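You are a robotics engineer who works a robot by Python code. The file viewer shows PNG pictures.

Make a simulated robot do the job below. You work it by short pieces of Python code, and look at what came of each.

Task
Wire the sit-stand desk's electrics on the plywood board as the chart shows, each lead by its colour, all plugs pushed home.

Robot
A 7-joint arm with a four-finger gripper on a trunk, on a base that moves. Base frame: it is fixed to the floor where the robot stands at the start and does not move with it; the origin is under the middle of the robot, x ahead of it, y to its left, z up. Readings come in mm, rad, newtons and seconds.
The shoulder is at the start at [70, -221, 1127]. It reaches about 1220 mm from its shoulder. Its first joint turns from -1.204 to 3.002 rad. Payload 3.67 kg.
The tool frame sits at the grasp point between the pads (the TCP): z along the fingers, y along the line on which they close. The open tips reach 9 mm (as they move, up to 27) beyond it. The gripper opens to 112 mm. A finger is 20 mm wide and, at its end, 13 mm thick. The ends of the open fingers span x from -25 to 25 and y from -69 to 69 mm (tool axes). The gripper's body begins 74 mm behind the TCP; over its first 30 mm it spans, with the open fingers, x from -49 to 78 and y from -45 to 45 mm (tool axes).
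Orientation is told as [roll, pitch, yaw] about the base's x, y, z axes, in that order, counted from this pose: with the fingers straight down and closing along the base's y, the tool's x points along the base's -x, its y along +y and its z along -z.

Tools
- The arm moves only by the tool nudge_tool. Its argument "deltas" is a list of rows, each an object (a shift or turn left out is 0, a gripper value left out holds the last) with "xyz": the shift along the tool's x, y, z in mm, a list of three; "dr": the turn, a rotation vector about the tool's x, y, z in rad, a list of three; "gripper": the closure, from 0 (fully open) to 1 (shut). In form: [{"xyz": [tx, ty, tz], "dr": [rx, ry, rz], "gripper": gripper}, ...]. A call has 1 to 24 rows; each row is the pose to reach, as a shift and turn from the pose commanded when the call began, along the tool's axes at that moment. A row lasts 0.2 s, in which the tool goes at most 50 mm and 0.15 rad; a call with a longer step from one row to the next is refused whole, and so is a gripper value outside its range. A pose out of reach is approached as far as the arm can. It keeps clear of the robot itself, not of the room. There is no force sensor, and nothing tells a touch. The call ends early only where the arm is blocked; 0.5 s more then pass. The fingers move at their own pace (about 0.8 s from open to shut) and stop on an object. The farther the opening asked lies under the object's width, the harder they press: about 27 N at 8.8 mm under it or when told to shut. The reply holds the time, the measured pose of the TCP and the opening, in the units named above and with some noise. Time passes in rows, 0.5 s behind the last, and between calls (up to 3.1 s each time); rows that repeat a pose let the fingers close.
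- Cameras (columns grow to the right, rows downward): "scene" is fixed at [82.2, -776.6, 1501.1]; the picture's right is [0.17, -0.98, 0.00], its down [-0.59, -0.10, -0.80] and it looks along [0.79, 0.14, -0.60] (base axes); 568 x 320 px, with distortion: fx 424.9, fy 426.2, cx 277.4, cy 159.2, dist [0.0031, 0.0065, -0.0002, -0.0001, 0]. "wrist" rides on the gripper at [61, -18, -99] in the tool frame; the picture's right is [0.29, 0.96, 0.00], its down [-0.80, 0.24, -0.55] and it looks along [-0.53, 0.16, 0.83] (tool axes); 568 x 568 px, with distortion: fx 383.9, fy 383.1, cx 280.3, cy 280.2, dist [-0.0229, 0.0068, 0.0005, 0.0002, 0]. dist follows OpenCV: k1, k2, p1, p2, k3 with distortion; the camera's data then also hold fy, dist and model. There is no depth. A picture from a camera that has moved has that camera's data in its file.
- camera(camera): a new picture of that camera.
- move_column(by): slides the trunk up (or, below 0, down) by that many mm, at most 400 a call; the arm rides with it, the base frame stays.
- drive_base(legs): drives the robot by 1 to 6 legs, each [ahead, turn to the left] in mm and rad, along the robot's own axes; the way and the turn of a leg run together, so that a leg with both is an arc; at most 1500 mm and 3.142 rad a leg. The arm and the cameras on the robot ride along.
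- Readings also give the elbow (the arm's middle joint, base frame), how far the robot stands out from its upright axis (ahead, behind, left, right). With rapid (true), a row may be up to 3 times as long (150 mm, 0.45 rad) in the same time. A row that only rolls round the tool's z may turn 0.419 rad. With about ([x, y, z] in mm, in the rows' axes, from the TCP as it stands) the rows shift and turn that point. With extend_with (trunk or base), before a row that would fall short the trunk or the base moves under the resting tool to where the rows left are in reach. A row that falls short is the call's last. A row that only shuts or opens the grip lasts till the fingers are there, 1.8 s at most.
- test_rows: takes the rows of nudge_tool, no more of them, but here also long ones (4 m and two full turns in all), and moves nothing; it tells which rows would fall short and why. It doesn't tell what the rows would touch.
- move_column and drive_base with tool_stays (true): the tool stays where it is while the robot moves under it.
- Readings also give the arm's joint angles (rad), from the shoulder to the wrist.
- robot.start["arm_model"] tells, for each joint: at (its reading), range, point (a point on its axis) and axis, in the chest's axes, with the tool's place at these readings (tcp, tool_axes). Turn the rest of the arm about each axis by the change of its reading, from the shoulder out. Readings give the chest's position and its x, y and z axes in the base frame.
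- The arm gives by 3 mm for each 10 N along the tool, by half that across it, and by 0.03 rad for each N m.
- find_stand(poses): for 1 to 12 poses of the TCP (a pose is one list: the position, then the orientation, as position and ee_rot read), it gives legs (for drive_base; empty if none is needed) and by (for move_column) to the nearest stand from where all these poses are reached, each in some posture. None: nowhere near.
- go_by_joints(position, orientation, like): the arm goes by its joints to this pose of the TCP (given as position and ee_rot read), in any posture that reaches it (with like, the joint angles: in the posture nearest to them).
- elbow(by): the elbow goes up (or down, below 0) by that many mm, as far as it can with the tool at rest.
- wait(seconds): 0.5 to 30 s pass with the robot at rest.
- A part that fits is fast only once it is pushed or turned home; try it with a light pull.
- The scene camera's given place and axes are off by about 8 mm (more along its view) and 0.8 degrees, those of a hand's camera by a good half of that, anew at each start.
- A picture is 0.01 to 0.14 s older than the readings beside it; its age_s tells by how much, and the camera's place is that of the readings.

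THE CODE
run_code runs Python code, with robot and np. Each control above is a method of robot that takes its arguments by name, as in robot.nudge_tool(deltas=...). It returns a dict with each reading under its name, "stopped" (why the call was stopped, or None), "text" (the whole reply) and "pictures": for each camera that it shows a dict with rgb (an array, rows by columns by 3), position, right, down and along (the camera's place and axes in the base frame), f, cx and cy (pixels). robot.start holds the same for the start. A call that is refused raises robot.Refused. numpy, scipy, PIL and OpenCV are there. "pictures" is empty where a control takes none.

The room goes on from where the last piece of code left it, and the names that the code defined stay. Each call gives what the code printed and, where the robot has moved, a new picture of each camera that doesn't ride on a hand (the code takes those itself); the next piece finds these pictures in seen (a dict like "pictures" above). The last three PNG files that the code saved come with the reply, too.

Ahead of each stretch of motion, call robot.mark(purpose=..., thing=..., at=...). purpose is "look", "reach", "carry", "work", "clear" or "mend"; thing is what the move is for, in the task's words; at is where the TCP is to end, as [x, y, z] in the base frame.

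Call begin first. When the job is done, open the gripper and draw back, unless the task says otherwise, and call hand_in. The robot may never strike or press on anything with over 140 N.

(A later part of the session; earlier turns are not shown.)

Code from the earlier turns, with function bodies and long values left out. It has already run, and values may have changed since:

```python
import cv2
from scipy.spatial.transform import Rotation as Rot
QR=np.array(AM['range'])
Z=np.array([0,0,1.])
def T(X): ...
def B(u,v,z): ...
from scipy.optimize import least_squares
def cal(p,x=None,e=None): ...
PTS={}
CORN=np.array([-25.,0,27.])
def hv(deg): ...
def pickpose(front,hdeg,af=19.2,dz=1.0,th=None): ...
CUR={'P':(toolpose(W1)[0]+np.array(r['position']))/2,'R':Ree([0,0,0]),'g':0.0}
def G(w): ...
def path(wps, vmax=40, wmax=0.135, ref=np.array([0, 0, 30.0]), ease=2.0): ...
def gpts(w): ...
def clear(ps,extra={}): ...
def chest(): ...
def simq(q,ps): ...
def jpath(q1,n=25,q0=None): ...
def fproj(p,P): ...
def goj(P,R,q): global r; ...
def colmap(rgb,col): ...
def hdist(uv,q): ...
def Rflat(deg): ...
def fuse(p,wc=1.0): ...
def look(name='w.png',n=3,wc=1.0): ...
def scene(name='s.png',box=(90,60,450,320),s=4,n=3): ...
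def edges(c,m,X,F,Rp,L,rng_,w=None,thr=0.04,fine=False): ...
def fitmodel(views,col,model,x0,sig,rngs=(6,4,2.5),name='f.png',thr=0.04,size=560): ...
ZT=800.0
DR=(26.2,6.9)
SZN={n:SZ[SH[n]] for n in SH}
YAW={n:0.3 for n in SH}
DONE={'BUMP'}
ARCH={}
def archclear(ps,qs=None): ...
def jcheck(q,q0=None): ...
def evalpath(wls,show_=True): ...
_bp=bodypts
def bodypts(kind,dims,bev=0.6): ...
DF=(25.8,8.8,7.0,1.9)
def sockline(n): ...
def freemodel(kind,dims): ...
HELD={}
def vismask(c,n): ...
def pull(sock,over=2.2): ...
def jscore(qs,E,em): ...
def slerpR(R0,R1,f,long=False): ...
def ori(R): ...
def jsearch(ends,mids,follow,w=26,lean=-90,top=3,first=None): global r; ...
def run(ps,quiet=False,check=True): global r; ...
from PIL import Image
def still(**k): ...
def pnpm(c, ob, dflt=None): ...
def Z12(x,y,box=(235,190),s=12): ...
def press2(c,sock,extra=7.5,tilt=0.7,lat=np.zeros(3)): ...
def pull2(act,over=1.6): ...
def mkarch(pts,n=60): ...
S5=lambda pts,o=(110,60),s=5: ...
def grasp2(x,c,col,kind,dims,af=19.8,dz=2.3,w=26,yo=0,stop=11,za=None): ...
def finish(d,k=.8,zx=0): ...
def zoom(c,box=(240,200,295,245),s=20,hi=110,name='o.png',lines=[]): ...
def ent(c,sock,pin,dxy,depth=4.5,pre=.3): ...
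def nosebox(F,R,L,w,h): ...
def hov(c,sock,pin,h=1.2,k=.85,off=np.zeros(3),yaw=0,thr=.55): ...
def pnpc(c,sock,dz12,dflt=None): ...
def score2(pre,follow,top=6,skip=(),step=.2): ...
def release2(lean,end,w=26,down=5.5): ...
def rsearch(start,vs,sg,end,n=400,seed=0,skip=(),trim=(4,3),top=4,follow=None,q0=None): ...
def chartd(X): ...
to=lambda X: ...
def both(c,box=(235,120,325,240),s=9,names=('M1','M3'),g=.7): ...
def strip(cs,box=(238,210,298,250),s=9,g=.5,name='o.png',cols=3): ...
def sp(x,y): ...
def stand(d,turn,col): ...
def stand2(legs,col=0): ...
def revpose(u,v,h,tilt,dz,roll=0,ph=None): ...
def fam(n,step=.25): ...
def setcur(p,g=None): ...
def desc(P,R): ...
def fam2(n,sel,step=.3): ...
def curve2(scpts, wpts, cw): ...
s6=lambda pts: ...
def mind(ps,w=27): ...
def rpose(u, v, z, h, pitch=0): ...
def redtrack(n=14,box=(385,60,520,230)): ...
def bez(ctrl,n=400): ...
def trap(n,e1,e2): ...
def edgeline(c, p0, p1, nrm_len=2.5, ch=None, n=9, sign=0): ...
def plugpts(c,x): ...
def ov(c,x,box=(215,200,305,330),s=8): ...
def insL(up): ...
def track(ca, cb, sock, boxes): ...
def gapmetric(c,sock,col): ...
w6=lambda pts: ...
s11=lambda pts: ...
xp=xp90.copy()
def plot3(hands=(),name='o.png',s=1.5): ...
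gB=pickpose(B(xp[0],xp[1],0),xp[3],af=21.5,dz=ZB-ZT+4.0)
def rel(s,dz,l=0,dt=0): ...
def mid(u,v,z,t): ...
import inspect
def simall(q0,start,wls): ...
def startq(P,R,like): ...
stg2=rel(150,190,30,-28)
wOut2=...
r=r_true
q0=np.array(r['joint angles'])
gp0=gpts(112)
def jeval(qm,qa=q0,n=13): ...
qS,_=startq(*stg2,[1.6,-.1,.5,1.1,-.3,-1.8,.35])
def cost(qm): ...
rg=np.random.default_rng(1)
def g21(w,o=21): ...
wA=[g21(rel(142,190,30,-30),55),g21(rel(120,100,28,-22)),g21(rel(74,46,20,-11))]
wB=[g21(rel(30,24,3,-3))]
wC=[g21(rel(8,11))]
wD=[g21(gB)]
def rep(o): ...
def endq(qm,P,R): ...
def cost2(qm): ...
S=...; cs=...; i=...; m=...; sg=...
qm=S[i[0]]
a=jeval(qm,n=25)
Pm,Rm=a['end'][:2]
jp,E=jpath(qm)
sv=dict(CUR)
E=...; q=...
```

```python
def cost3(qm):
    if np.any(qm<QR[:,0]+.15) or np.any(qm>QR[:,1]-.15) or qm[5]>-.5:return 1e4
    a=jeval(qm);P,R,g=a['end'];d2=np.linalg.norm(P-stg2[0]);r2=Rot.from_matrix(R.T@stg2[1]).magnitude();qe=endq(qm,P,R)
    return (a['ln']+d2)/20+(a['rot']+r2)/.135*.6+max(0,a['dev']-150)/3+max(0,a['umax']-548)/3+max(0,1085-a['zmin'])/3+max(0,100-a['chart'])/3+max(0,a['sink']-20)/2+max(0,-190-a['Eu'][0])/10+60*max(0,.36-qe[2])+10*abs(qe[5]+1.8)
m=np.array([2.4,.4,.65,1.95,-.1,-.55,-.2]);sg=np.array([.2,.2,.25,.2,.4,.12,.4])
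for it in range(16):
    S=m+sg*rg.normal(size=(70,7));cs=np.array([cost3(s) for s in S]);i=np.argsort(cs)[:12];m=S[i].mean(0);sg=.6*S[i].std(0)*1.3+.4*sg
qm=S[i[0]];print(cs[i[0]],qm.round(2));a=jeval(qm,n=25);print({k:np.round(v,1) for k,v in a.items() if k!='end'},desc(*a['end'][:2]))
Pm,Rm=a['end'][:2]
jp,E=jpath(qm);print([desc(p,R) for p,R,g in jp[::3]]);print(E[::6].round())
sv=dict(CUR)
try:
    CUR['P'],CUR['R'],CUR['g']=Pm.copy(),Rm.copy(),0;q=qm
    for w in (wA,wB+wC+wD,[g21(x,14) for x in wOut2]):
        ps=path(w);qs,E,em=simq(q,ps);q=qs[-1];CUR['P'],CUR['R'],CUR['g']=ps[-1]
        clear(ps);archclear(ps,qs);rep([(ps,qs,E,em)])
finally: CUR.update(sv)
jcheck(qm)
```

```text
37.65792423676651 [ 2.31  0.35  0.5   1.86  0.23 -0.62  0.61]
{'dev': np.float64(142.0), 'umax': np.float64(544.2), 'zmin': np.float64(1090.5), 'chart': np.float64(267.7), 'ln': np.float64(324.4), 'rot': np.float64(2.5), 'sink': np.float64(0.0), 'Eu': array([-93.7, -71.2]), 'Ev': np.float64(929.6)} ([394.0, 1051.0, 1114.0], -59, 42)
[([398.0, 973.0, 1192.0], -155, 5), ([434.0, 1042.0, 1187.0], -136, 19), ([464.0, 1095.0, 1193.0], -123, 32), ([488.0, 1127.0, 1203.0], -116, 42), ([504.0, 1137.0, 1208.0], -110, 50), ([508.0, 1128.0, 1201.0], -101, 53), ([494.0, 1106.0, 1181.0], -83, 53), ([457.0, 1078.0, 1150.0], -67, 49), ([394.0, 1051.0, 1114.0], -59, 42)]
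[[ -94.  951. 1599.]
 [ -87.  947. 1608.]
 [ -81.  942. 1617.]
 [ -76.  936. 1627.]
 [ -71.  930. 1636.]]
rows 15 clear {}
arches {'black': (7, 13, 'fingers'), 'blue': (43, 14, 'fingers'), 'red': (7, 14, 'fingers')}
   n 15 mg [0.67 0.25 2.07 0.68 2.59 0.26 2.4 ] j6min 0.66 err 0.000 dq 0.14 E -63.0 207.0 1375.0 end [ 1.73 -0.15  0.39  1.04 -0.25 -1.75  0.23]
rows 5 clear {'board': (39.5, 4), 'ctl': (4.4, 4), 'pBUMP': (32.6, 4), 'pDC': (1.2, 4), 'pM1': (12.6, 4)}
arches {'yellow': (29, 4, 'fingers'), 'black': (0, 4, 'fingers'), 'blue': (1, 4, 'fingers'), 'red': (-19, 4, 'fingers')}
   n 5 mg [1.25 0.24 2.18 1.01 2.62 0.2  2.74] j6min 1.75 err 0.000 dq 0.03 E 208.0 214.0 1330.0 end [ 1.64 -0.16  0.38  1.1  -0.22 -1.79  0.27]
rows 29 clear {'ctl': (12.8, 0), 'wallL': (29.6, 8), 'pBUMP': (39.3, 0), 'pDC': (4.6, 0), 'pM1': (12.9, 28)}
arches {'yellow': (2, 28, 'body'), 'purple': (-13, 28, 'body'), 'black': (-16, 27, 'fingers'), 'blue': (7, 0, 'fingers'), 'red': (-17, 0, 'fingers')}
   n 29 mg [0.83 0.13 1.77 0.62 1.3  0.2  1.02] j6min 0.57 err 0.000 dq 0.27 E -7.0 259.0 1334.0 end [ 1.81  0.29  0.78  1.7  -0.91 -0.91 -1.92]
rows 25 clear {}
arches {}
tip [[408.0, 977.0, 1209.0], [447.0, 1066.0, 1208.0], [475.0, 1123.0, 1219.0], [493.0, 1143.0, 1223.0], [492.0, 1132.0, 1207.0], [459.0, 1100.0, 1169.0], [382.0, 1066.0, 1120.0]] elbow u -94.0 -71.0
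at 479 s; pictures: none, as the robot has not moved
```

```python
def cost4(qm):
    if np.any(qm<QR[:,0]+.15) or np.any(qm>QR[:,1]-.15) or qm[5]>-.45:return 1e4
    a=jeval(qm);P,R,g=a['end'];d2=np.linalg.norm(P-stg2[0]);r2=Rot.from_matrix(R.T@stg2[1]).magnitude();qe=endq(qm,P,R)
    return (a['ln']+d2)/20+(a['rot']+r2*2.5)/.135*.6+max(0,a['dev']-155)/3+max(0,a['umax']-550)/3+max(0,1085-a['zmin'])/3+max(0,100-a['chart'])/3+max(0,a['sink']-20)/2+max(0,-220-a['Eu'][0])/10+30*max(0,.33-qe[2])+10*abs(qe[5]+1.8)
m=np.array([2.3,.45,.7,1.9,-.1,-.55,-.1]);sg=np.array([.2,.2,.25,.2,.4,.12,.4])
for it in range(18):
    S=m+sg*rg.normal(size=(70,7));cs=np.array([cost4(s) for s in S]);i=np.argsort(cs)[:12];m=S[i].mean(0);sg=.6*S[i].std(0)*1.3+.4*sg
qm=S[i[0]];print(cs[i[0]],qm.round(2));a=jeval(qm,n=25);print({k:np.round(v,1) for k,v in a.items() if k!='end'},desc(*a['end'][:2]))
Pm,Rm=a['end'][:2]
jp,E=jpath(qm);print([desc(p,R) for p,R,g in jp[::3]]);print(E[::6].round())
sv=dict(CUR)
try:
    CUR['P'],CUR['R'],CUR['g']=Pm.copy(),Rm.copy(),0;q=qm
    for w in (wA,wB+wC+wD,[g21(x,14) for x in wOut2]):
        ps=path(w);qs,E,em=simq(q,ps);q=qs[-1];CUR['P'],CUR['R'],CUR['g']=ps[-1]
        clear(ps);archclear(ps,qs);rep([(ps,qs,E,em)])
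finally: CUR.update(sv)
jcheck(qm)
```

```text
42.96360372608241 [ 2.42  0.27  0.47  1.96 -0.07 -0.47  0.21]
{'dev': np.float64(149.7), 'umax': np.float64(549.7), 'zmin': np.float64(1100.6), 'chart': np.float64(284.1), 'ln': np.float64(339.2), 'rot': np.float64(1.9), 'sink': np.float64(0.0), 'Eu': array([-93.7, -42.6]), 'Ev': np.float64(889.0)} ([377.0, 1043.0, 1117.0], -109, 27)
[([398.0, 973.0, 1192.0], -155, 5), ([432.0, 1042.0, 1190.0], -140, 20), ([463.0, 1091.0, 1202.0], -131, 33), ([490.0, 1116.0, 1217.0], -128, 44), ([508.0, 1118.0, 1223.0], -130, 50), ([512.0, 1102.0, 1215.0], -131, 51), ([494.0, 1078.0, 1191.0], -129, 48), ([450.0, 1056.0, 1155.0], -120, 39), ([377.0, 1043.0, 1117.0], -109, 27)]
[[ -94.  951. 1599.]
 [ -79.  939. 1622.]
 [ -66.  924. 1644.]
 [ -54.  908. 1666.]
 [ -43.  889. 1688.]]
rows 13 clear {}
arches {'black': (7, 11, 'fingers'), 'blue': (43, 12, 'fingers'), 'red': (7, 12, 'fingers')}
   n 13 mg [0.55 0.22 2.1  0.58 2.66 0.27 2.78] j6min 0.52 err 0.000 dq 0.17 E -33.0 222.0 1380.0 end [ 1.74 -0.18  0.32  1.04 -0.19 -1.74  0.19]
rows 5 clear {'board': (39.5, 4), 'ctl': (4.4, 4), 'pBUMP': (32.6, 4), 'pDC': (1.2, 4), 'pM1': (12.6, 4)}
arches {'yellow': (29, 4, 'fingers'), 'black': (0, 4, 'fingers'), 'blue': (1, 4, 'fingers'), 'red': (-19, 4, 'fingers')}
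   n 5 mg [1.23 0.2  2.25 1.01 2.68 0.21 2.78] j6min 1.75 err 0.000 dq 0.03 E 223.0 229.0 1336.0 end [ 1.65 -0.2   0.31  1.1  -0.16 -1.78  0.22]
rows 29 clear {'ctl': (12.8, 0), 'wallL': (29.6, 8), 'pBUMP': (39.3, 0), 'pDC': (4.6, 0), 'pM1': (12.9, 28)}
arches {'yellow': (2, 28, 'body'), 'purple': (-13, 28, 'body'), 'black': (-16, 27, 'fingers'), 'blue': (7, 0, 'fingers'), 'red': (-17, 0, 'fingers')}
   n 29 mg [0.79 0.09 1.79 0.62 1.37 0.21 1.  ] j6min 0.50 err 0.000 dq 0.28 E -1.0 276.0 1340.0 end [ 1.83  0.28  0.76  1.7  -0.88 -0.9  -1.93]
rows 25 clear {}
arches {}
tip [[408.0, 977.0, 1209.0], [446.0, 1063.0, 1213.0], [479.0, 1112.0, 1232.0], [501.0, 1120.0, 1242.0], [500.0, 1101.0, 1226.0], [461.0, 1073.0, 1183.0], [374.0, 1057.0, 1132.0]] elbow u -94.0 -43.0
at 479 s; pictures: none, as the robot has not moved
```

```python
robot.mark(purpose='mend',thing='blue plug that came out of CONTROL M3',at=[float(x) for x in gB[0]])
goj(Pm,Rm,qm)
still();c=look();c172=c
sc=scene('s.png',(0,0,400,320),3,3)
```

```text
t 483.8 uvz [ 353.9 1035.8 1154.2] err [-0.2 -0.3 -0.8] [ 2.  4. -2.] w 112.1 q [ 2.43  0.27  0.46  1.96 -0.04 -0.47  0.18] elb [ -42.  888. 1689.] 
still 5 2.9
at 484 s; pictures: scene, w.png, s.png
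```

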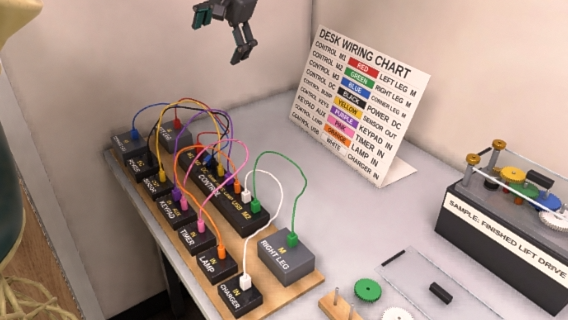

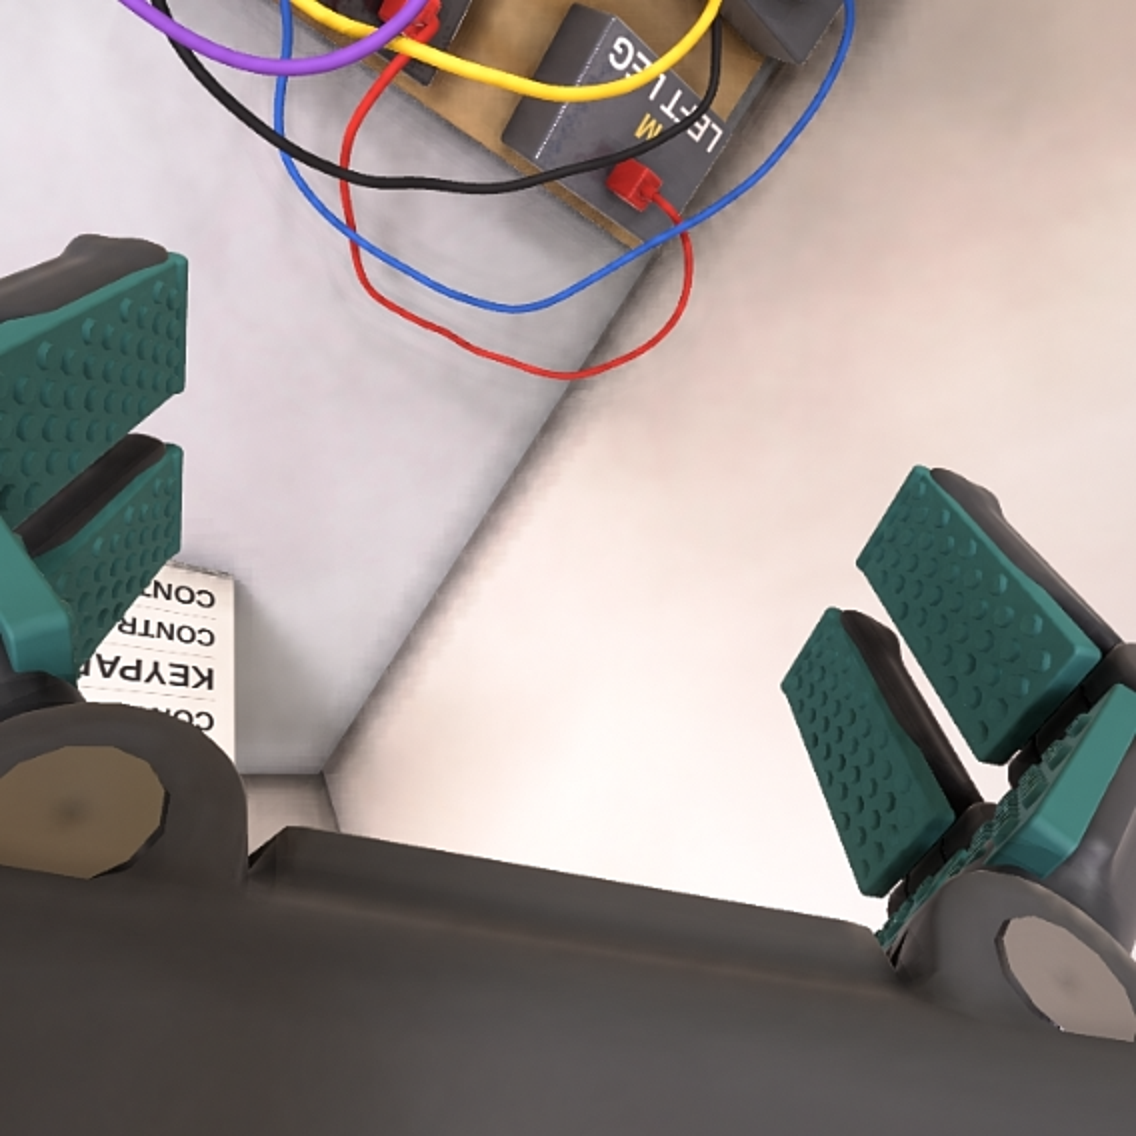

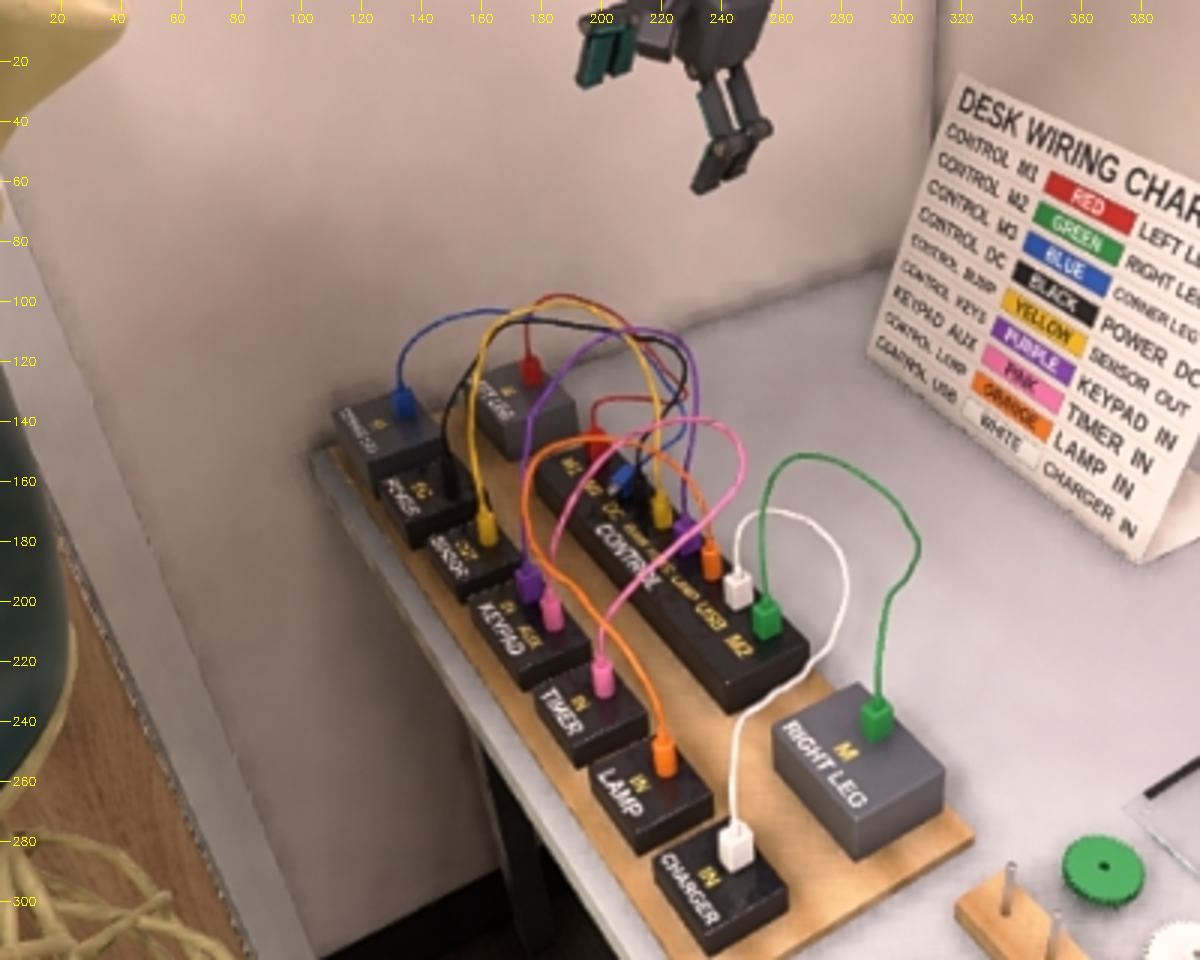

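```python
def ovarch(c,name='o.png',box=(0,0,568,300),s=3,names=('blue','red','black','yellow','purple')):
    a=np.array(Image.fromarray(c['rgb']).crop(box).resize(((box[2]-box[0])*s,(box[3]-box[1])*s),Image.BICUBIC))
    for n in names:
        C=ARCH[n];ok=(C-np.array(c['position']))@np.array(c['along'])>20
        q=((fproj(c,C[ok])-np.array(box[:2])+.5)*s-.5).round().astype(np.int32)
        for p in q:
            if abs(p).max()<5000:cv2.circle(a,tuple(map(int,p)),2,(0,255,0),-1)
    Image.fromarray(a).save(name)
ovarch(c)
```

```text
at 484 s; pictures: o.png
```

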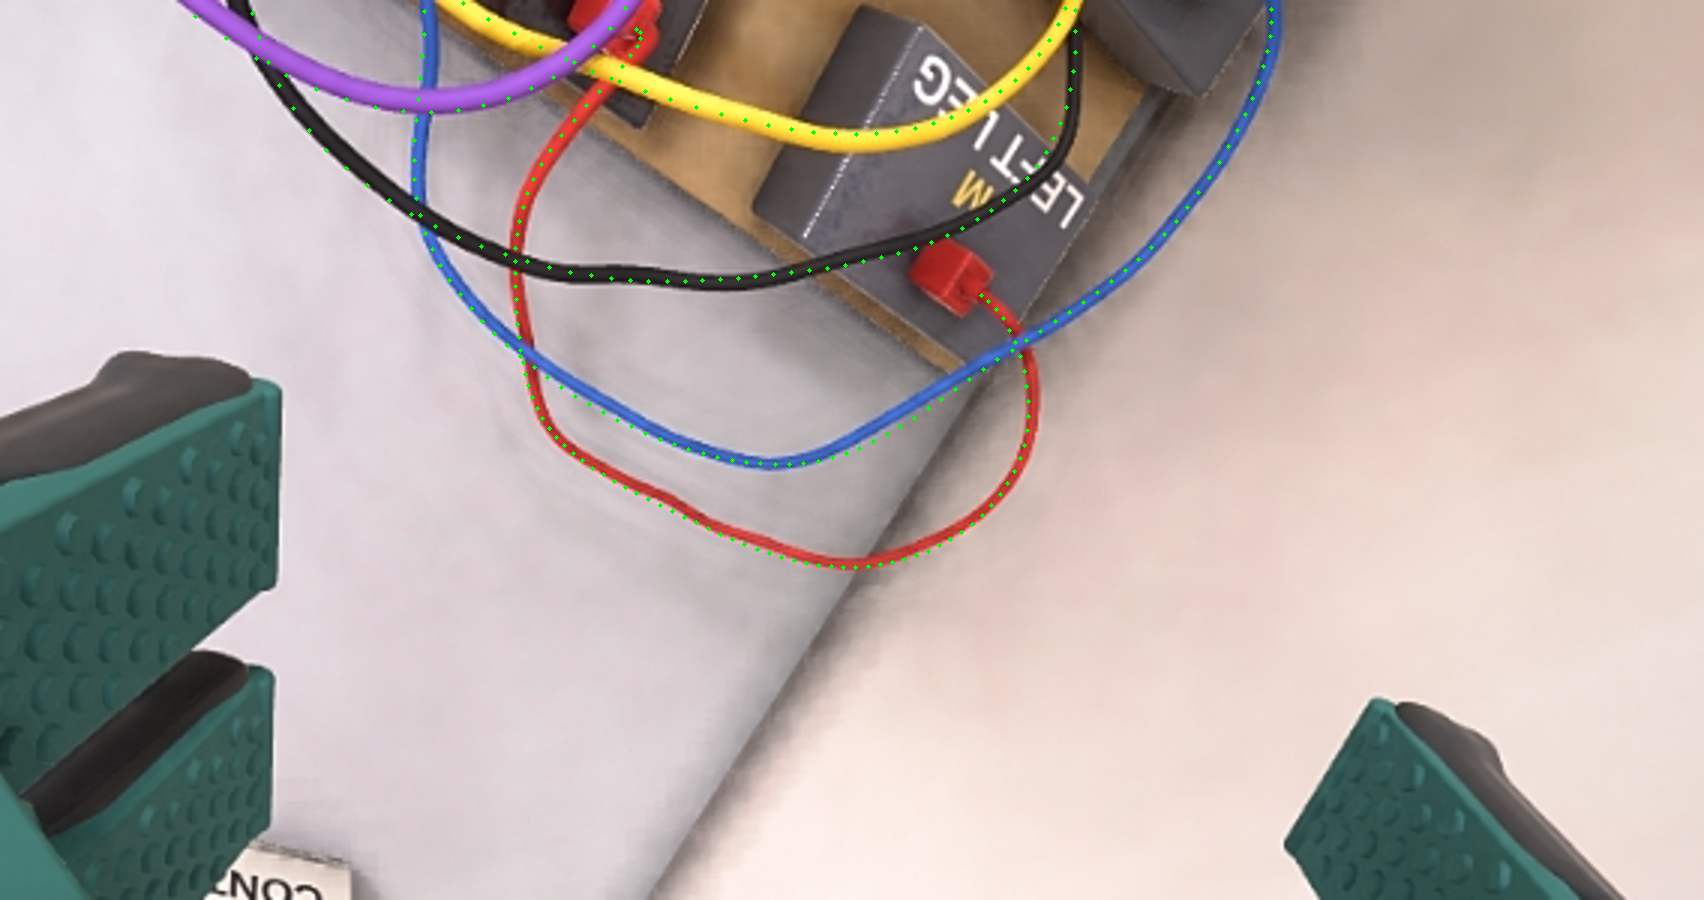

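```python
wA=[g21(rel(138,185,30,-32),50),g21(rel(125,92,28,-22)),g21(rel(78,44,20,-10))]
ps,qs=evalpath([wA])
run(ps)
still();c=look();c173=c;ovarch(c,box=(0,0,568,420),s=2)
```

```text
rows 13 clear {}
arches {'black': (13, 11, 'fingers'), 'blue': (40, 12, 'fingers'), 'red': (8, 12, 'fingers')}
margins [0.54 0.2  2.11 0.58 2.68 0.24 2.8 ] j6min 0.52 dq 0.16 err 0.000 elbow u -29.0 229.0 zmin 1370.0 end [ 1.72 -0.2   0.29  1.   -0.17 -1.77  0.17]
t 486.8 n 13 uvz [ 378.6 1059.5  928.2] err [ 3.5  0.3 -2.6] [ 0. -0. -1.] w 20.4 q [ 1.72 -0.2   0.3   0.99 -0.17 -1.78  0.18] elb [ 226.  965. 1366.] 
still 0 2.0
at 487 s; pictures: scene, w.png, o.png
```

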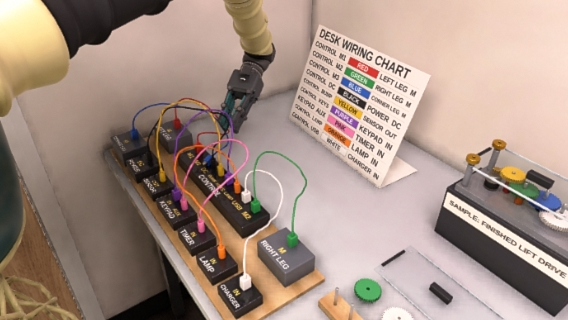

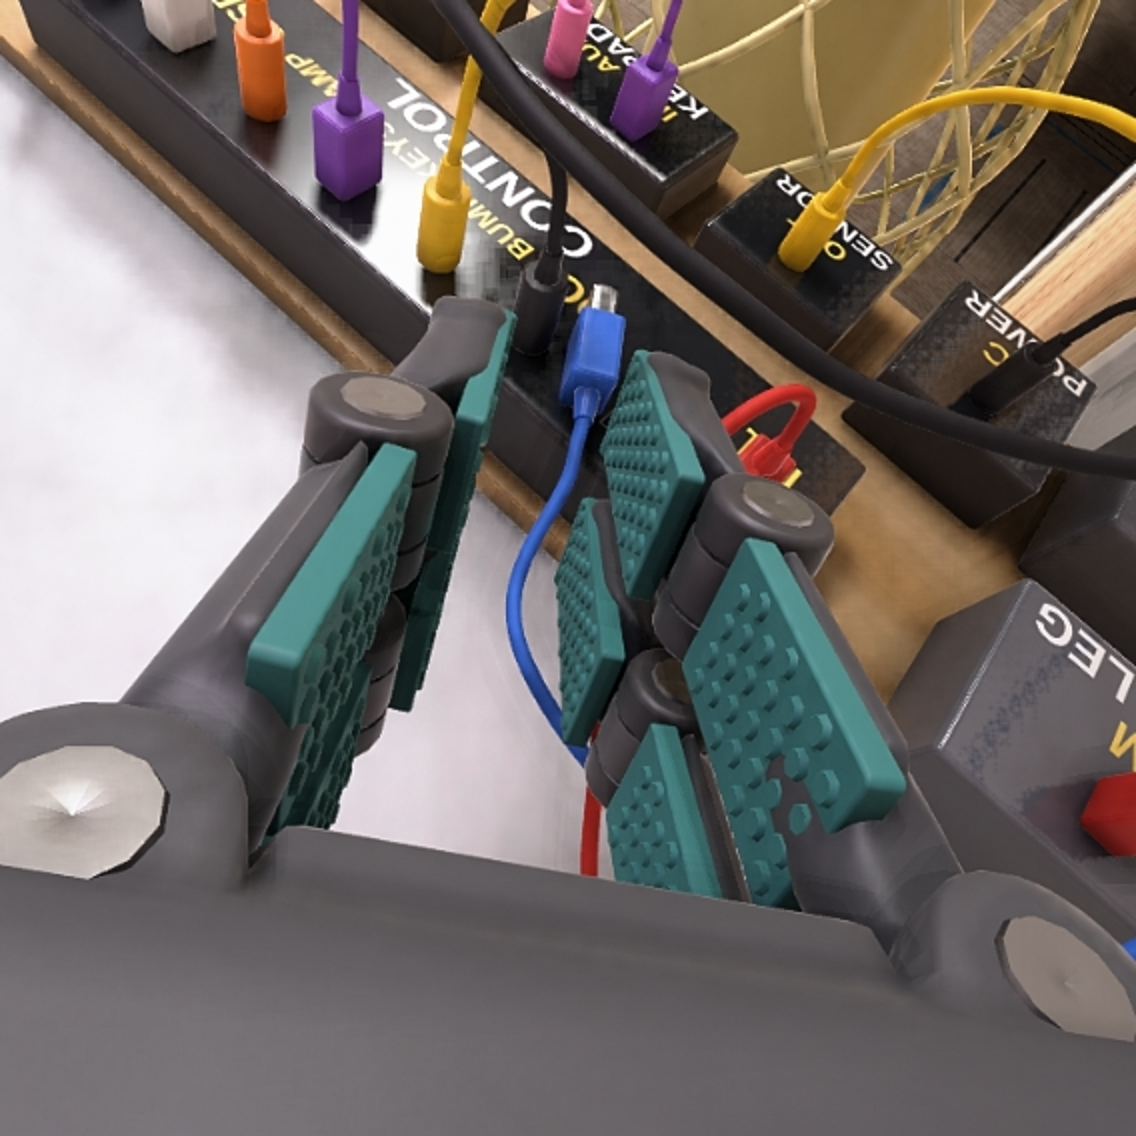

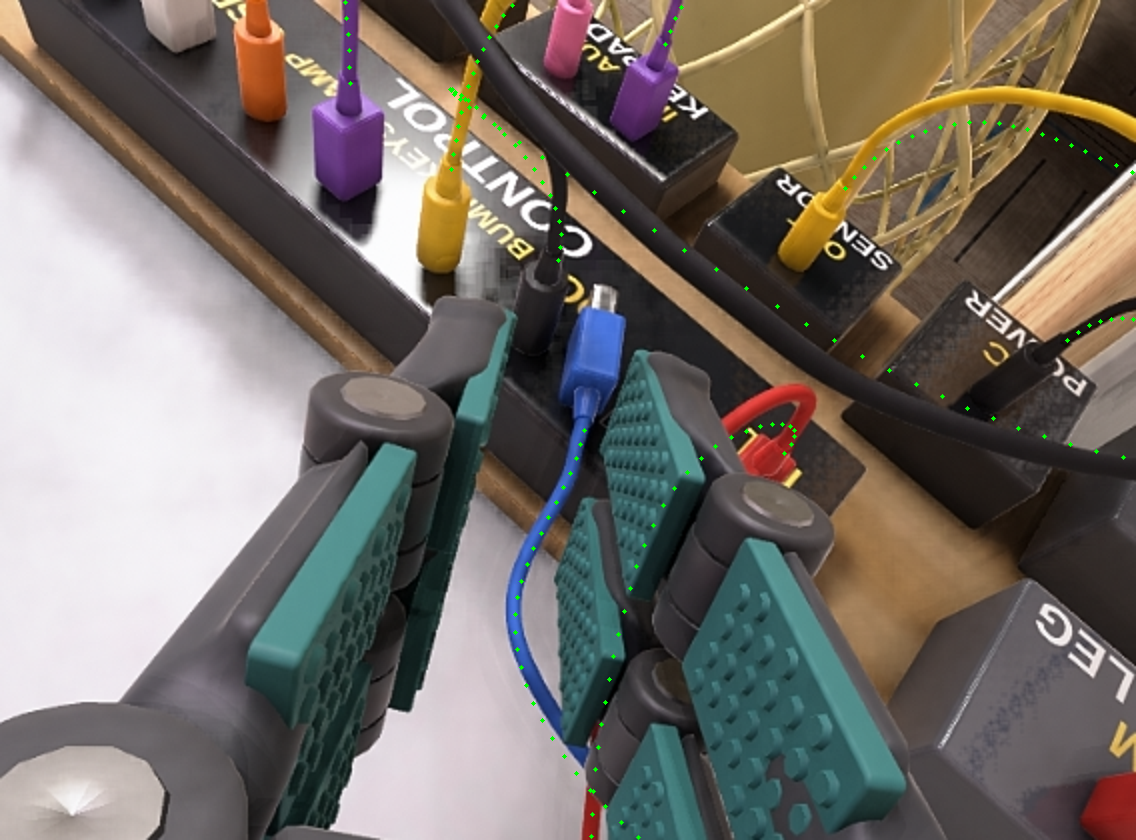

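```python
print(HELD); print({k:T(v).round(1).tolist() for k,v in PTS.items()})
```

```text
{}
{'AUX': [229.2, 844.9, 837.7], 'BUMP': [278.9, 968.4, 847.5], 'CHARGER': [-35.9, 844.3, 837.8], 'CLAMP': [199.0, 968.2, 847.5], 'DC': [318.9, 968.6, 847.5], 'KEYS': [239.0, 968.3, 847.4], 'KIN': [269.2, 845.0, 837.8], 'LAMP': [54.6, 844.8, 837.7], 'LLEG': [533.3, 968.9, 857.0], 'M1': [398.8, 968.7, 847.5], 'M2': [118.9, 967.9, 847.5], 'M3': [359.1, 968.5, 847.5], 'POWER': [444.2, 848.6, 846.1], 'RLEG': [-16.0, 967.9, 857.0], 'SENSOR': [354.2, 845.3, 837.7], 'TIMER': [144.2, 844.6, 837.8], 'USB': [158.9, 968.1, 847.5], 'bL': [476.9, 1262.7, 806.7], 'gL': [411.2, 1147.5, 809.9], 'kL': [358.7, 1229.5, 805.4], 'oL': [523.2, 1127.9, 803.5], 'oR': [34.6, 1122.7, 807.3], 'piL': [434.1, 1209.5, 807.8], 'puL': [426.3, 1099.5, 806.4], 'wL': [578.2, 1171.3, 806.7], 'yL': [570.1, 1034.4, 808.2], 'yR': [87.9, 1044.2, 807.1], 'CORNER': [549.0, 848.6, 857.0]}
at 487 s; pictures: none, as the robot has not moved
```

```python
print(DONE if not callable(DONE) else '', YAW, SZN)
print(T(c['Pt']-CUR['P']))
x1=fitmodel([(c,c['w'])],'blue',freemodel('f',DF),xp,[3,3,.05,3,3,1.5],name='f.png')
vm=lambda kind,dims:(lambda x,c:(B(*x[:3]),np.array([-Z,np.cross(hv(x[3]),-Z),hv(x[3])]).T,kind,dims))
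```

```text
{'KEYS', 'USB', 'SENSOR', 'DC', 'BUMP', 'POWER', 'CORNER', 'M2', 'LLEG', 'LAMP', 'CHARGER', 'TIMER', 'CLAMP', 'AUX', 'RLEG', 'M1', 'KIN'} {'M1': 0.3, 'M2': 0.3, 'M3': 0.3, 'LLEG': 0.3, 'RLEG': 0.3, 'CORNER': 0.3, 'USB': 0.3, 'CHARGER': 0.3, 'KEYS': 0.3, 'KIN': 0.3, 'BUMP': 0.3, 'SENSOR': 0.3, 'AUX': 0.3, 'TIMER': 0.3, 'DC': 0.3, 'POWER': 0.3, 'CLAMP': 0.3, 'LAMP': 0.3} {'M1': (4.97, 6.87), 'M2': (4.97, 6.87), 'M3': (4.97, 6.87), 'LLEG': (4.97, 6.87), 'RLEG': (4.97, 6.87), 'CORNER': (4.97, 6.87), 'USB': (3.2, 7.0), 'CHARGER': (3.2, 7.0), 'KEYS': (3.16, 6.95), 'KIN': (3.16, 6.95), 'BUMP': (2.58,), 'SENSOR': (2.58,), 'AUX': (2.58,), 'TIMER': (2.58,), 'DC': (3.5,), 'POWER': (3.5,), 'CLAMP': (3.5,), 'LAMP': (3.5,)}
[ 2.156  0.089 -1.711]
fit [ 331.4   953.94  856.31 -122.72   90.68    0.75] n [85] med px 0.18
at 487 s; pictures: f.png
```

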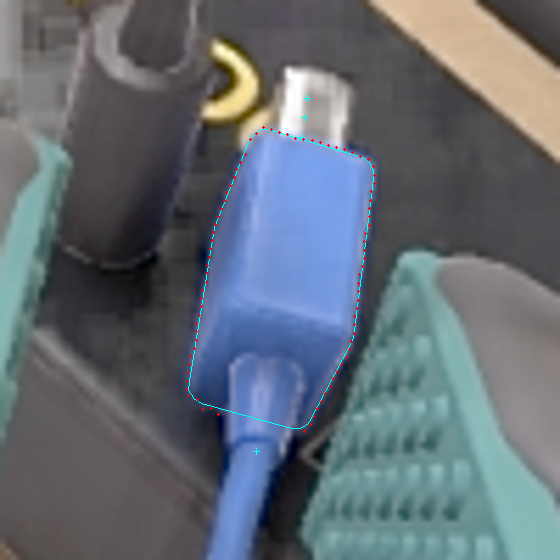

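```python
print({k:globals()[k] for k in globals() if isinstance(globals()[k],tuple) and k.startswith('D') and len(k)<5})
def upm(kind,dims):
    def m(x,c):
        n=hv(x[3]);return B(*x[:3]),np.array([-Z,np.cross(n,-Z),n]).T,kind,dims
    return m
print(Rflat(0), np.linalg.det(np.array([-Z,np.cross(hv(0),-Z),hv(0)]).T))
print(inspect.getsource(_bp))
```

```text
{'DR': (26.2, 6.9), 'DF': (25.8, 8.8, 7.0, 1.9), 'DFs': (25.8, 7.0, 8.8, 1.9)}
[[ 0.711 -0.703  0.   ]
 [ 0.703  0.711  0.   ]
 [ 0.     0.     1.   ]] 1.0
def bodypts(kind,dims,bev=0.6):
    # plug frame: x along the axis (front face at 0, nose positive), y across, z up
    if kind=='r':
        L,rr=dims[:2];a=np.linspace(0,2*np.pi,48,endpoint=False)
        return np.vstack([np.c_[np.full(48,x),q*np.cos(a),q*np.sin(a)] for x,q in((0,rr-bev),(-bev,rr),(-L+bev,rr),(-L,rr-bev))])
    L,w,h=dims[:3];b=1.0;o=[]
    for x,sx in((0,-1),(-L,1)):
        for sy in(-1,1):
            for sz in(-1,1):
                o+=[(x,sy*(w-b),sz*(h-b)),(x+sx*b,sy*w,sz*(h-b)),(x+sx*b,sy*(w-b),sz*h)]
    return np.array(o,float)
at 487 s; pictures: none, as the robot has not moved
```

```python
ims=[]
for s_,col,kind,dims in [('KEYS','purple','f',DF),('BUMP','yellow','r',DR),('CLAMP','orange','r',DR),('SENSOR','yellow','r',DR),('KIN','purple','f',DF)]:
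    p=T(PTS[s_]);x=fitmodel([(c,c['w'])],col,upm(kind,dims),[p[0],p[1],p[2],.3],[3,3,.03,1],name='f.png',size=330)
    print(s_,(x[:3]-p).round(2));ims.append(np.array(Image.open('f.png')))
Image.fromarray(np.hstack(ims)).save('f.png')
box=(235,115,325,225);s=9
a=np.array(Image.fromarray((255*(c['rgb']/255.)**.55).astype('uint8')).crop(box).resize(((box[2]-box[0])*s,(box[3]-box[1])*s),Image.BICUBIC));to=lambda X:((fproj(c,np.array(X))-np.array(box[:2])+.5)*s-.5).round().astype(np.int32)
b=a.copy()
for z in(0,26.2):cv2.polylines(a,[to([PTS['DC']+6.9*hv(t)+z*Z for t in range(0,361,15)])],False,(255,0,0),1)
cv2.polylines(a,[to(sockline('M3'))],False,(255,0,0),1)
Image.fromarray(np.hstack([a,b])).save('o.png')
```

```text
fit [237.02 966.86 847.42   0.04] n [88] med px 0.13
KEYS [-2.02 -1.41  0.  ]
fit [277.07 966.54 847.46   0.3 ] n [76] med px 0.11
BUMP [-1.83 -1.9   0.  ]
fit [197.39 966.55 847.45   0.27] n [79] med px 0.23
CLAMP [-1.59 -1.66  0.  ]
fit [352.77 844.14 837.72   0.25] n [61] med px 0.23
SENSOR [-1.4  -1.18  0.  ]
fit [267.7  843.9  837.77   0.62] n [66] med px 0.14
KIN [-1.45 -1.09  0.  ]
at 487 s; pictures: f.png, o.png
```

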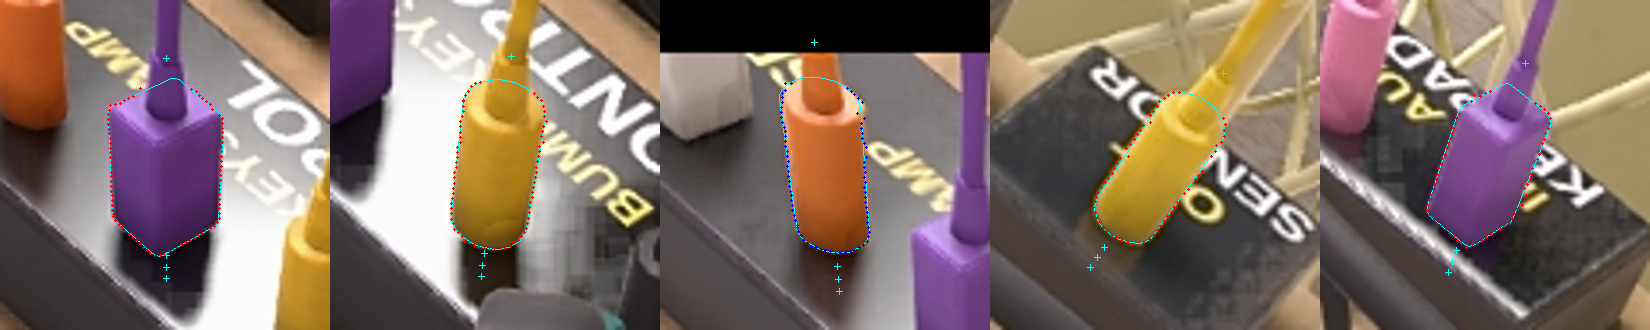

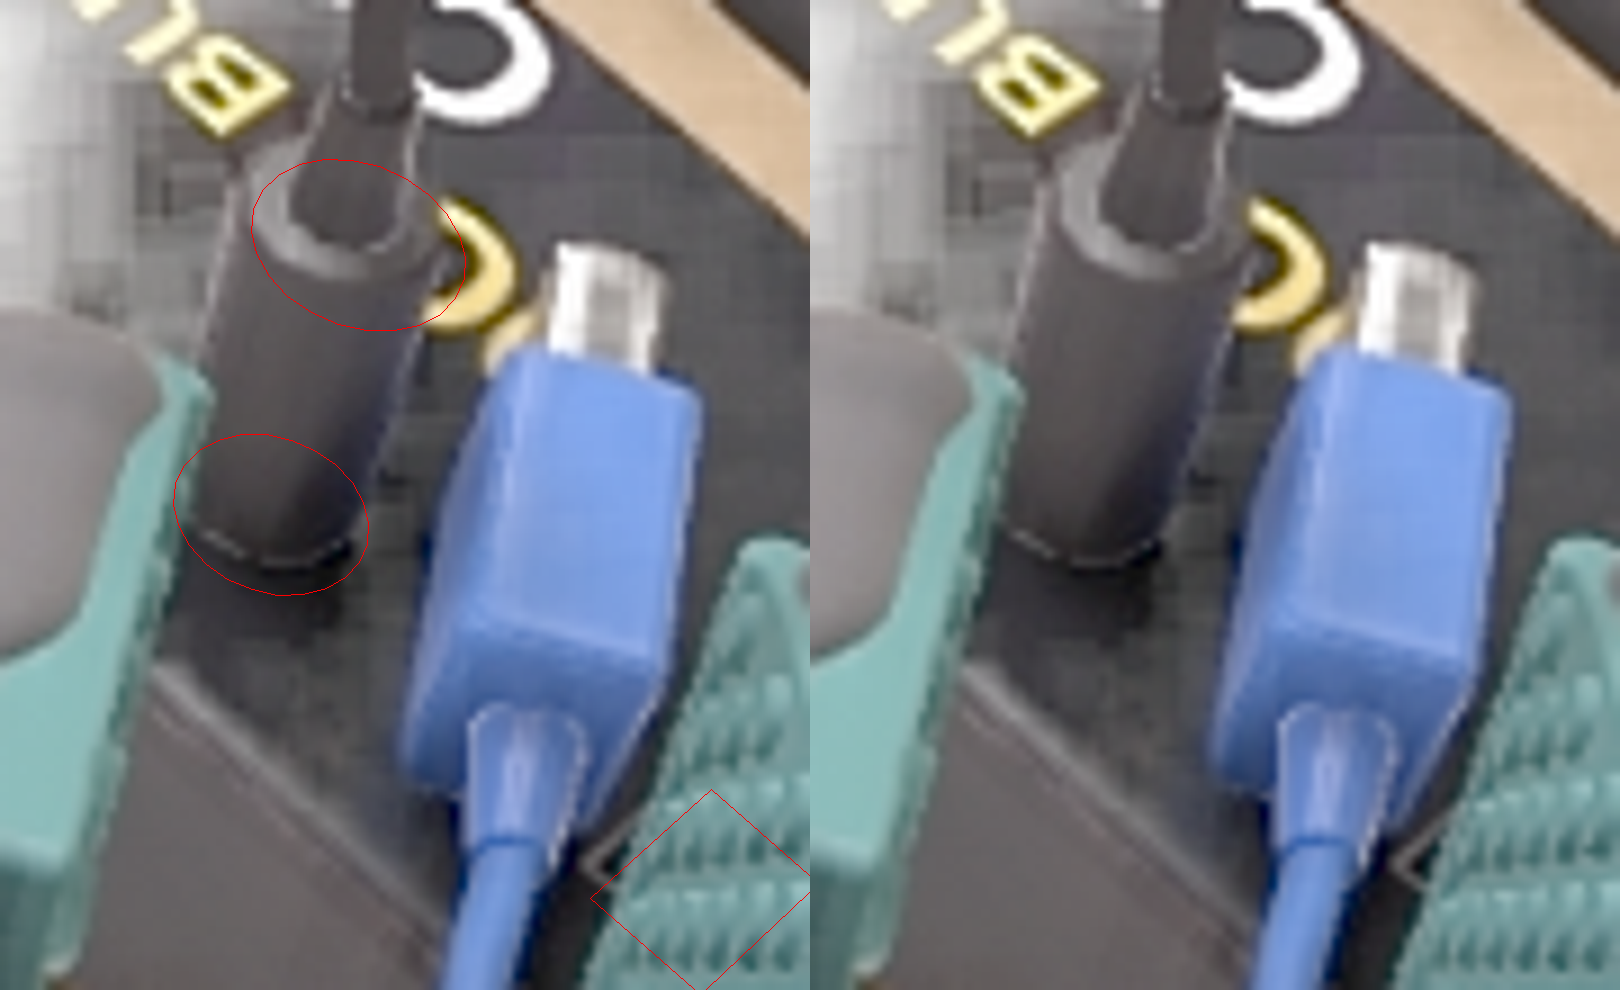

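```python
REF={'KEYS':('purple','f',DF),'BUMP':('yellow','r',DR),'CLAMP':('orange','r',DR),'SENSOR':('yellow','r',DR),'KIN':('purple','f',DF),'M1':('red','f',DF),'AUX':('pink','r',DR),'LLEG':('red','f',DF),'CORNER':('blue','f',DF),'M2':('green','f',DF),'RLEG':('green','f',DF),'TIMER':('pink','r',DR),'LAMP':('orange','r',DR),'M3':('blue','f',DF)}
import io,contextlib
def pnpp(c,names,sp=1.2,sr=.002):
    Es={};P3={}
    for s_ in names:
        col,kind,dims=REF[s_];p=T(PTS[s_]);m=upm(kind,dims)
        with contextlib.redirect_stdout(io.StringIO()):x=fitmodel([(c,c['w'])],col,m,[p[0],p[1],p[2],.3],[3,3,.03,1],name=None)
        F,Rp_,_,_=m(x,c);E=edges(c,colmap(c['rgb'],col),F+bodypts(kind,dims)@Rp_.T,F,Rp_,dims[0],1.75,c['w'],.04,True)
        if len(E)<20:print(s_,'few',len(E));continue
        Es[s_]=E;F,Rp_,_,_=m([*p,.3],c);P3[s_]=F+bodypts(kind,dims)@Rp_.T
    e0=fuse(c['raw'],0)
    def f(e):
        cc=cal(c['raw'],e=e);d=np.concatenate([hdist(fproj(cc,P3[n]),Es[n])/1.5 for n in Es]);return np.r_[np.sign(d)*np.sqrt(np.log1p(d*d)),(e-e0)[:3]/sp,(e-e0)[3:]/sr]
    s=least_squares(f,e0,x_scale=[1,1,1,.002,.002,.002]);o=dict(c,**cal(c['raw'],e=s.x))
    print('pnpp vs readings',T((s.x-e0)[:3]).round(2),(T((s.x-e0)[3:])*1000).round(1),'vs cmd',T(o['Pt']-c['cmd'][0]).round(2),{n:(len(Es[n]),round(float(np.median(np.abs(hdist(fproj(o,P3[n]),Es[n])))),2)) for n in Es})
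    return o
cc=pnpp(c,['KEYS','BUMP','CLAMP','SENSOR','KIN'])
x1=fitmodel([(cc,c['w'])],'blue',freemodel('f',DF),xp,[3,3,.05,3,3,1.5],name='f.png')
print('rot err',(T(Rot.from_matrix(cc['Rt']@CUR['R'].T).as_rotvec())*1000).round(1))
print('CORN err',T(cc['Pt']+cc['Rt']@CORN-CUR['P']-CUR['R']@CORN).round(2))
```

```text
pnpp vs readings [0.56 1.3  0.27] [1.4 0.1 0.9] vs cmd [ 3.8   1.44 -2.1 ] {'KEYS': (87, 0.4), 'BUMP': (76, 0.24), 'CLAMP': (79, 0.25), 'SENSOR': (63, 0.26), 'KIN': (68, 0.18)}
fit [ 333.04  955.44  856.3  -122.71   90.56    0.71] n [85] med px 0.17
rot err [-0.3 -0.4  0.2]
CORN err [ 3.78  1.45 -2.1 ]
at 487 s; pictures: f.png
```

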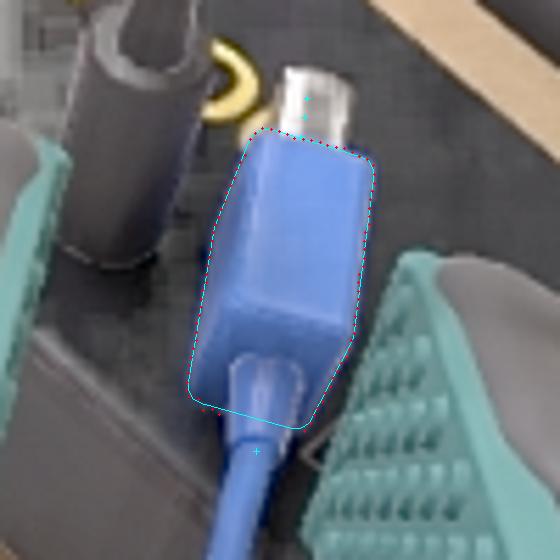

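```python
xp=x1.copy();hb=hv(xp[3]);lb=np.cross(hb,Z)*1.0
if T(lb)[0]>0: lb=-lb
Pg,Rg=pickpose(B(xp[0],xp[1],0),xp[3],af=21.0,dz=51.5);gB=(Pg,Rg);print(T(Pg+Rg@CORN),T(lb))
e=B(3.0,0,0)-B(0,0,0)-2.0*Z
def cm(w,e,o=21):return (w[0]-e,w[1],G(o))
ps=path([cm(rel(50,30,11,-6),e*.6),cm(rel(20,17,1,-1),e*.8)],vmax=18);clear(ps);archclear(ps)
run(ps)
still();c=look();c174=c
cc=pnpp(c,['KEYS','BUMP','SENSOR','KIN'])
x1=fitmodel([(cc,c['w'])],'blue',freemodel('f',DF),xp,[3,3,.05,3,3,1.5],name='f.png')
```

```text
[344.386 973.105 851.5  ] [-0.841  0.54   0.   ]
rows 6 clear {'ctl': (23.0, 5), 'pDC': (17.8, 5), 'pM1': (17.0, 5)}
arches {'yellow': (32, 5, 'fingers'), 'black': (9, 5, 'fingers'), 'blue': (14, 5, 'fingers'), 'red': (-14, 5, 'fingers')}
t 488.4 n 6 uvz [ 359.7 1004.   901.4] err [-0.7  0.3 -2. ] [-0.  1.  3.] w 20.4 q [ 1.67 -0.2   0.3   1.07 -0.16 -1.81  0.2 ] elb [ 234.  965. 1345.] 
still 0 3.8
pnpp vs readings [ 0.11  0.6  -0.71] [ 2.5  1.  -2.5] vs cmd [-0.48  1.32 -2.19] {'KEYS': (108, 0.3), 'BUMP': (64, 0.55), 'SENSOR': (71, 0.34), 'KIN': (73, 0.25)}
fit [ 329.26  956.38  856.3  -132.22   87.81    1.48] n [61] med px 0.49
at 488 s; pictures: scene, w.png, f.png
```

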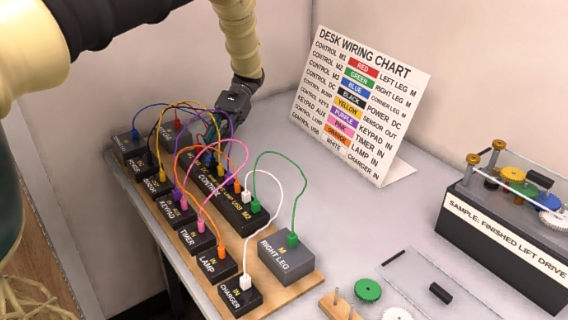

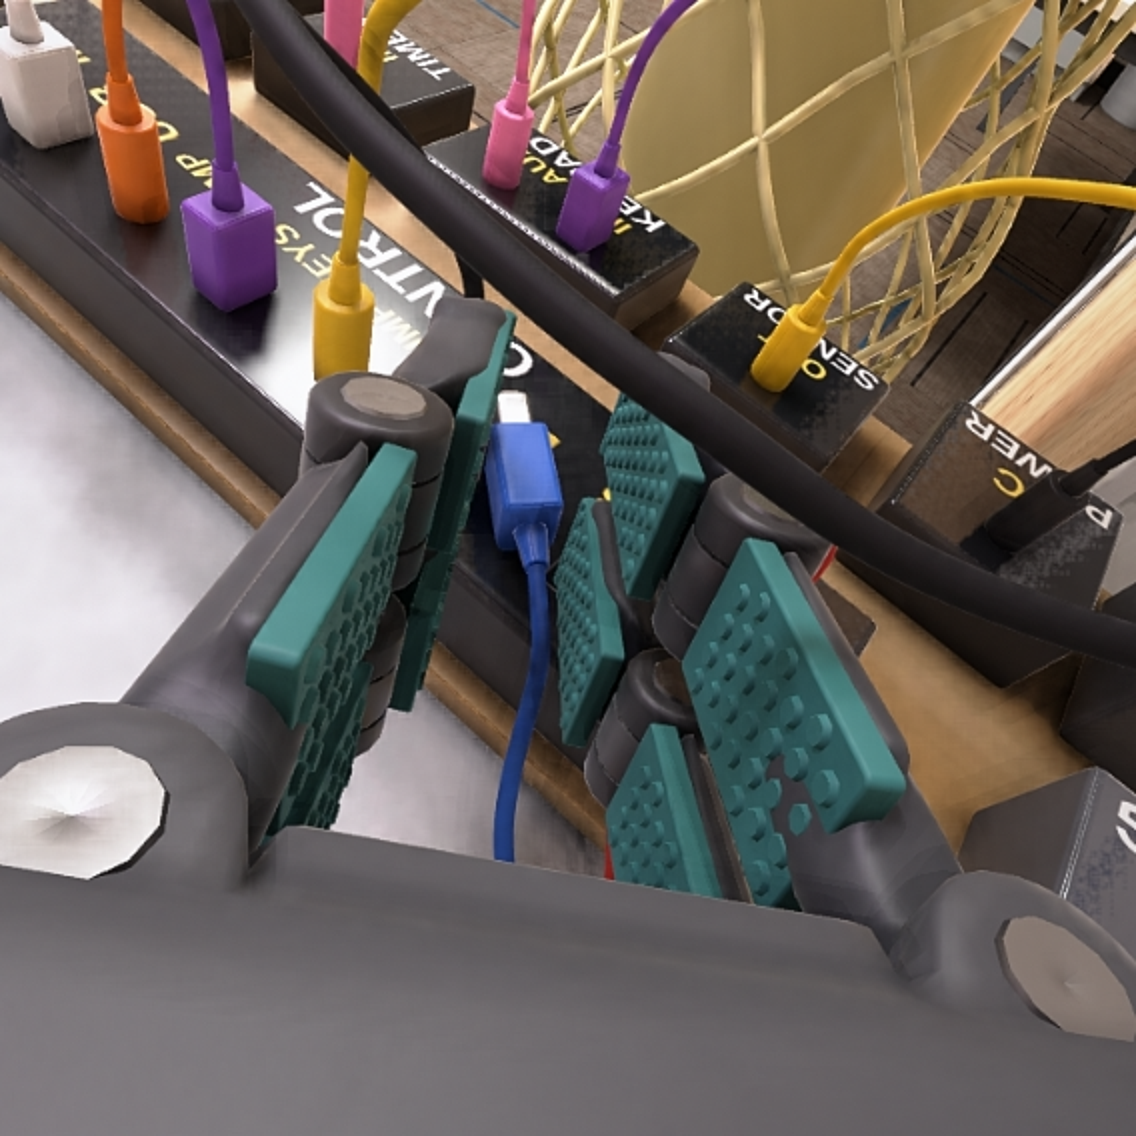

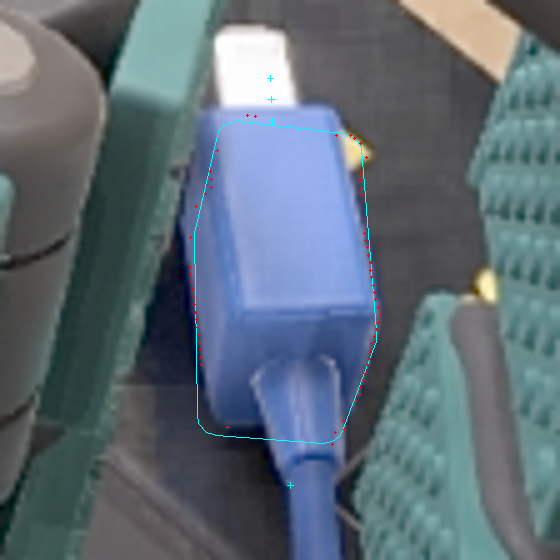

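```python
x1=fitmodel([(cc,c['w'])],'blue',freemodel('f',DF),[326,955,856.3,-138,90,0.7],[4,4,.05,8,3,1.5],rngs=(8,6,4,2.5),name='f.png')
h=hv(x1[3]);l=np.cross(h,Z);F=B(*x1[:3]);d=PTS['DC']-F;print('DC along',d@h,'lat',d@l,T(l))
sc=scene('s.png',(150,70,290,190),8,4)
print('CORN now',T(cc['Pt']+cc['Rt']@CORN))
```

```text
fit [ 326.27  955.89  856.31 -139.09   84.79    0.04] n [91] med px 0.2
DC along -2.7198174081983812 lat -14.447875482736979 [ 0.655 -0.756  0.   ]
CORN now [351.556 991.71  867.927]
at 488 s; pictures: f.png, s.png
```

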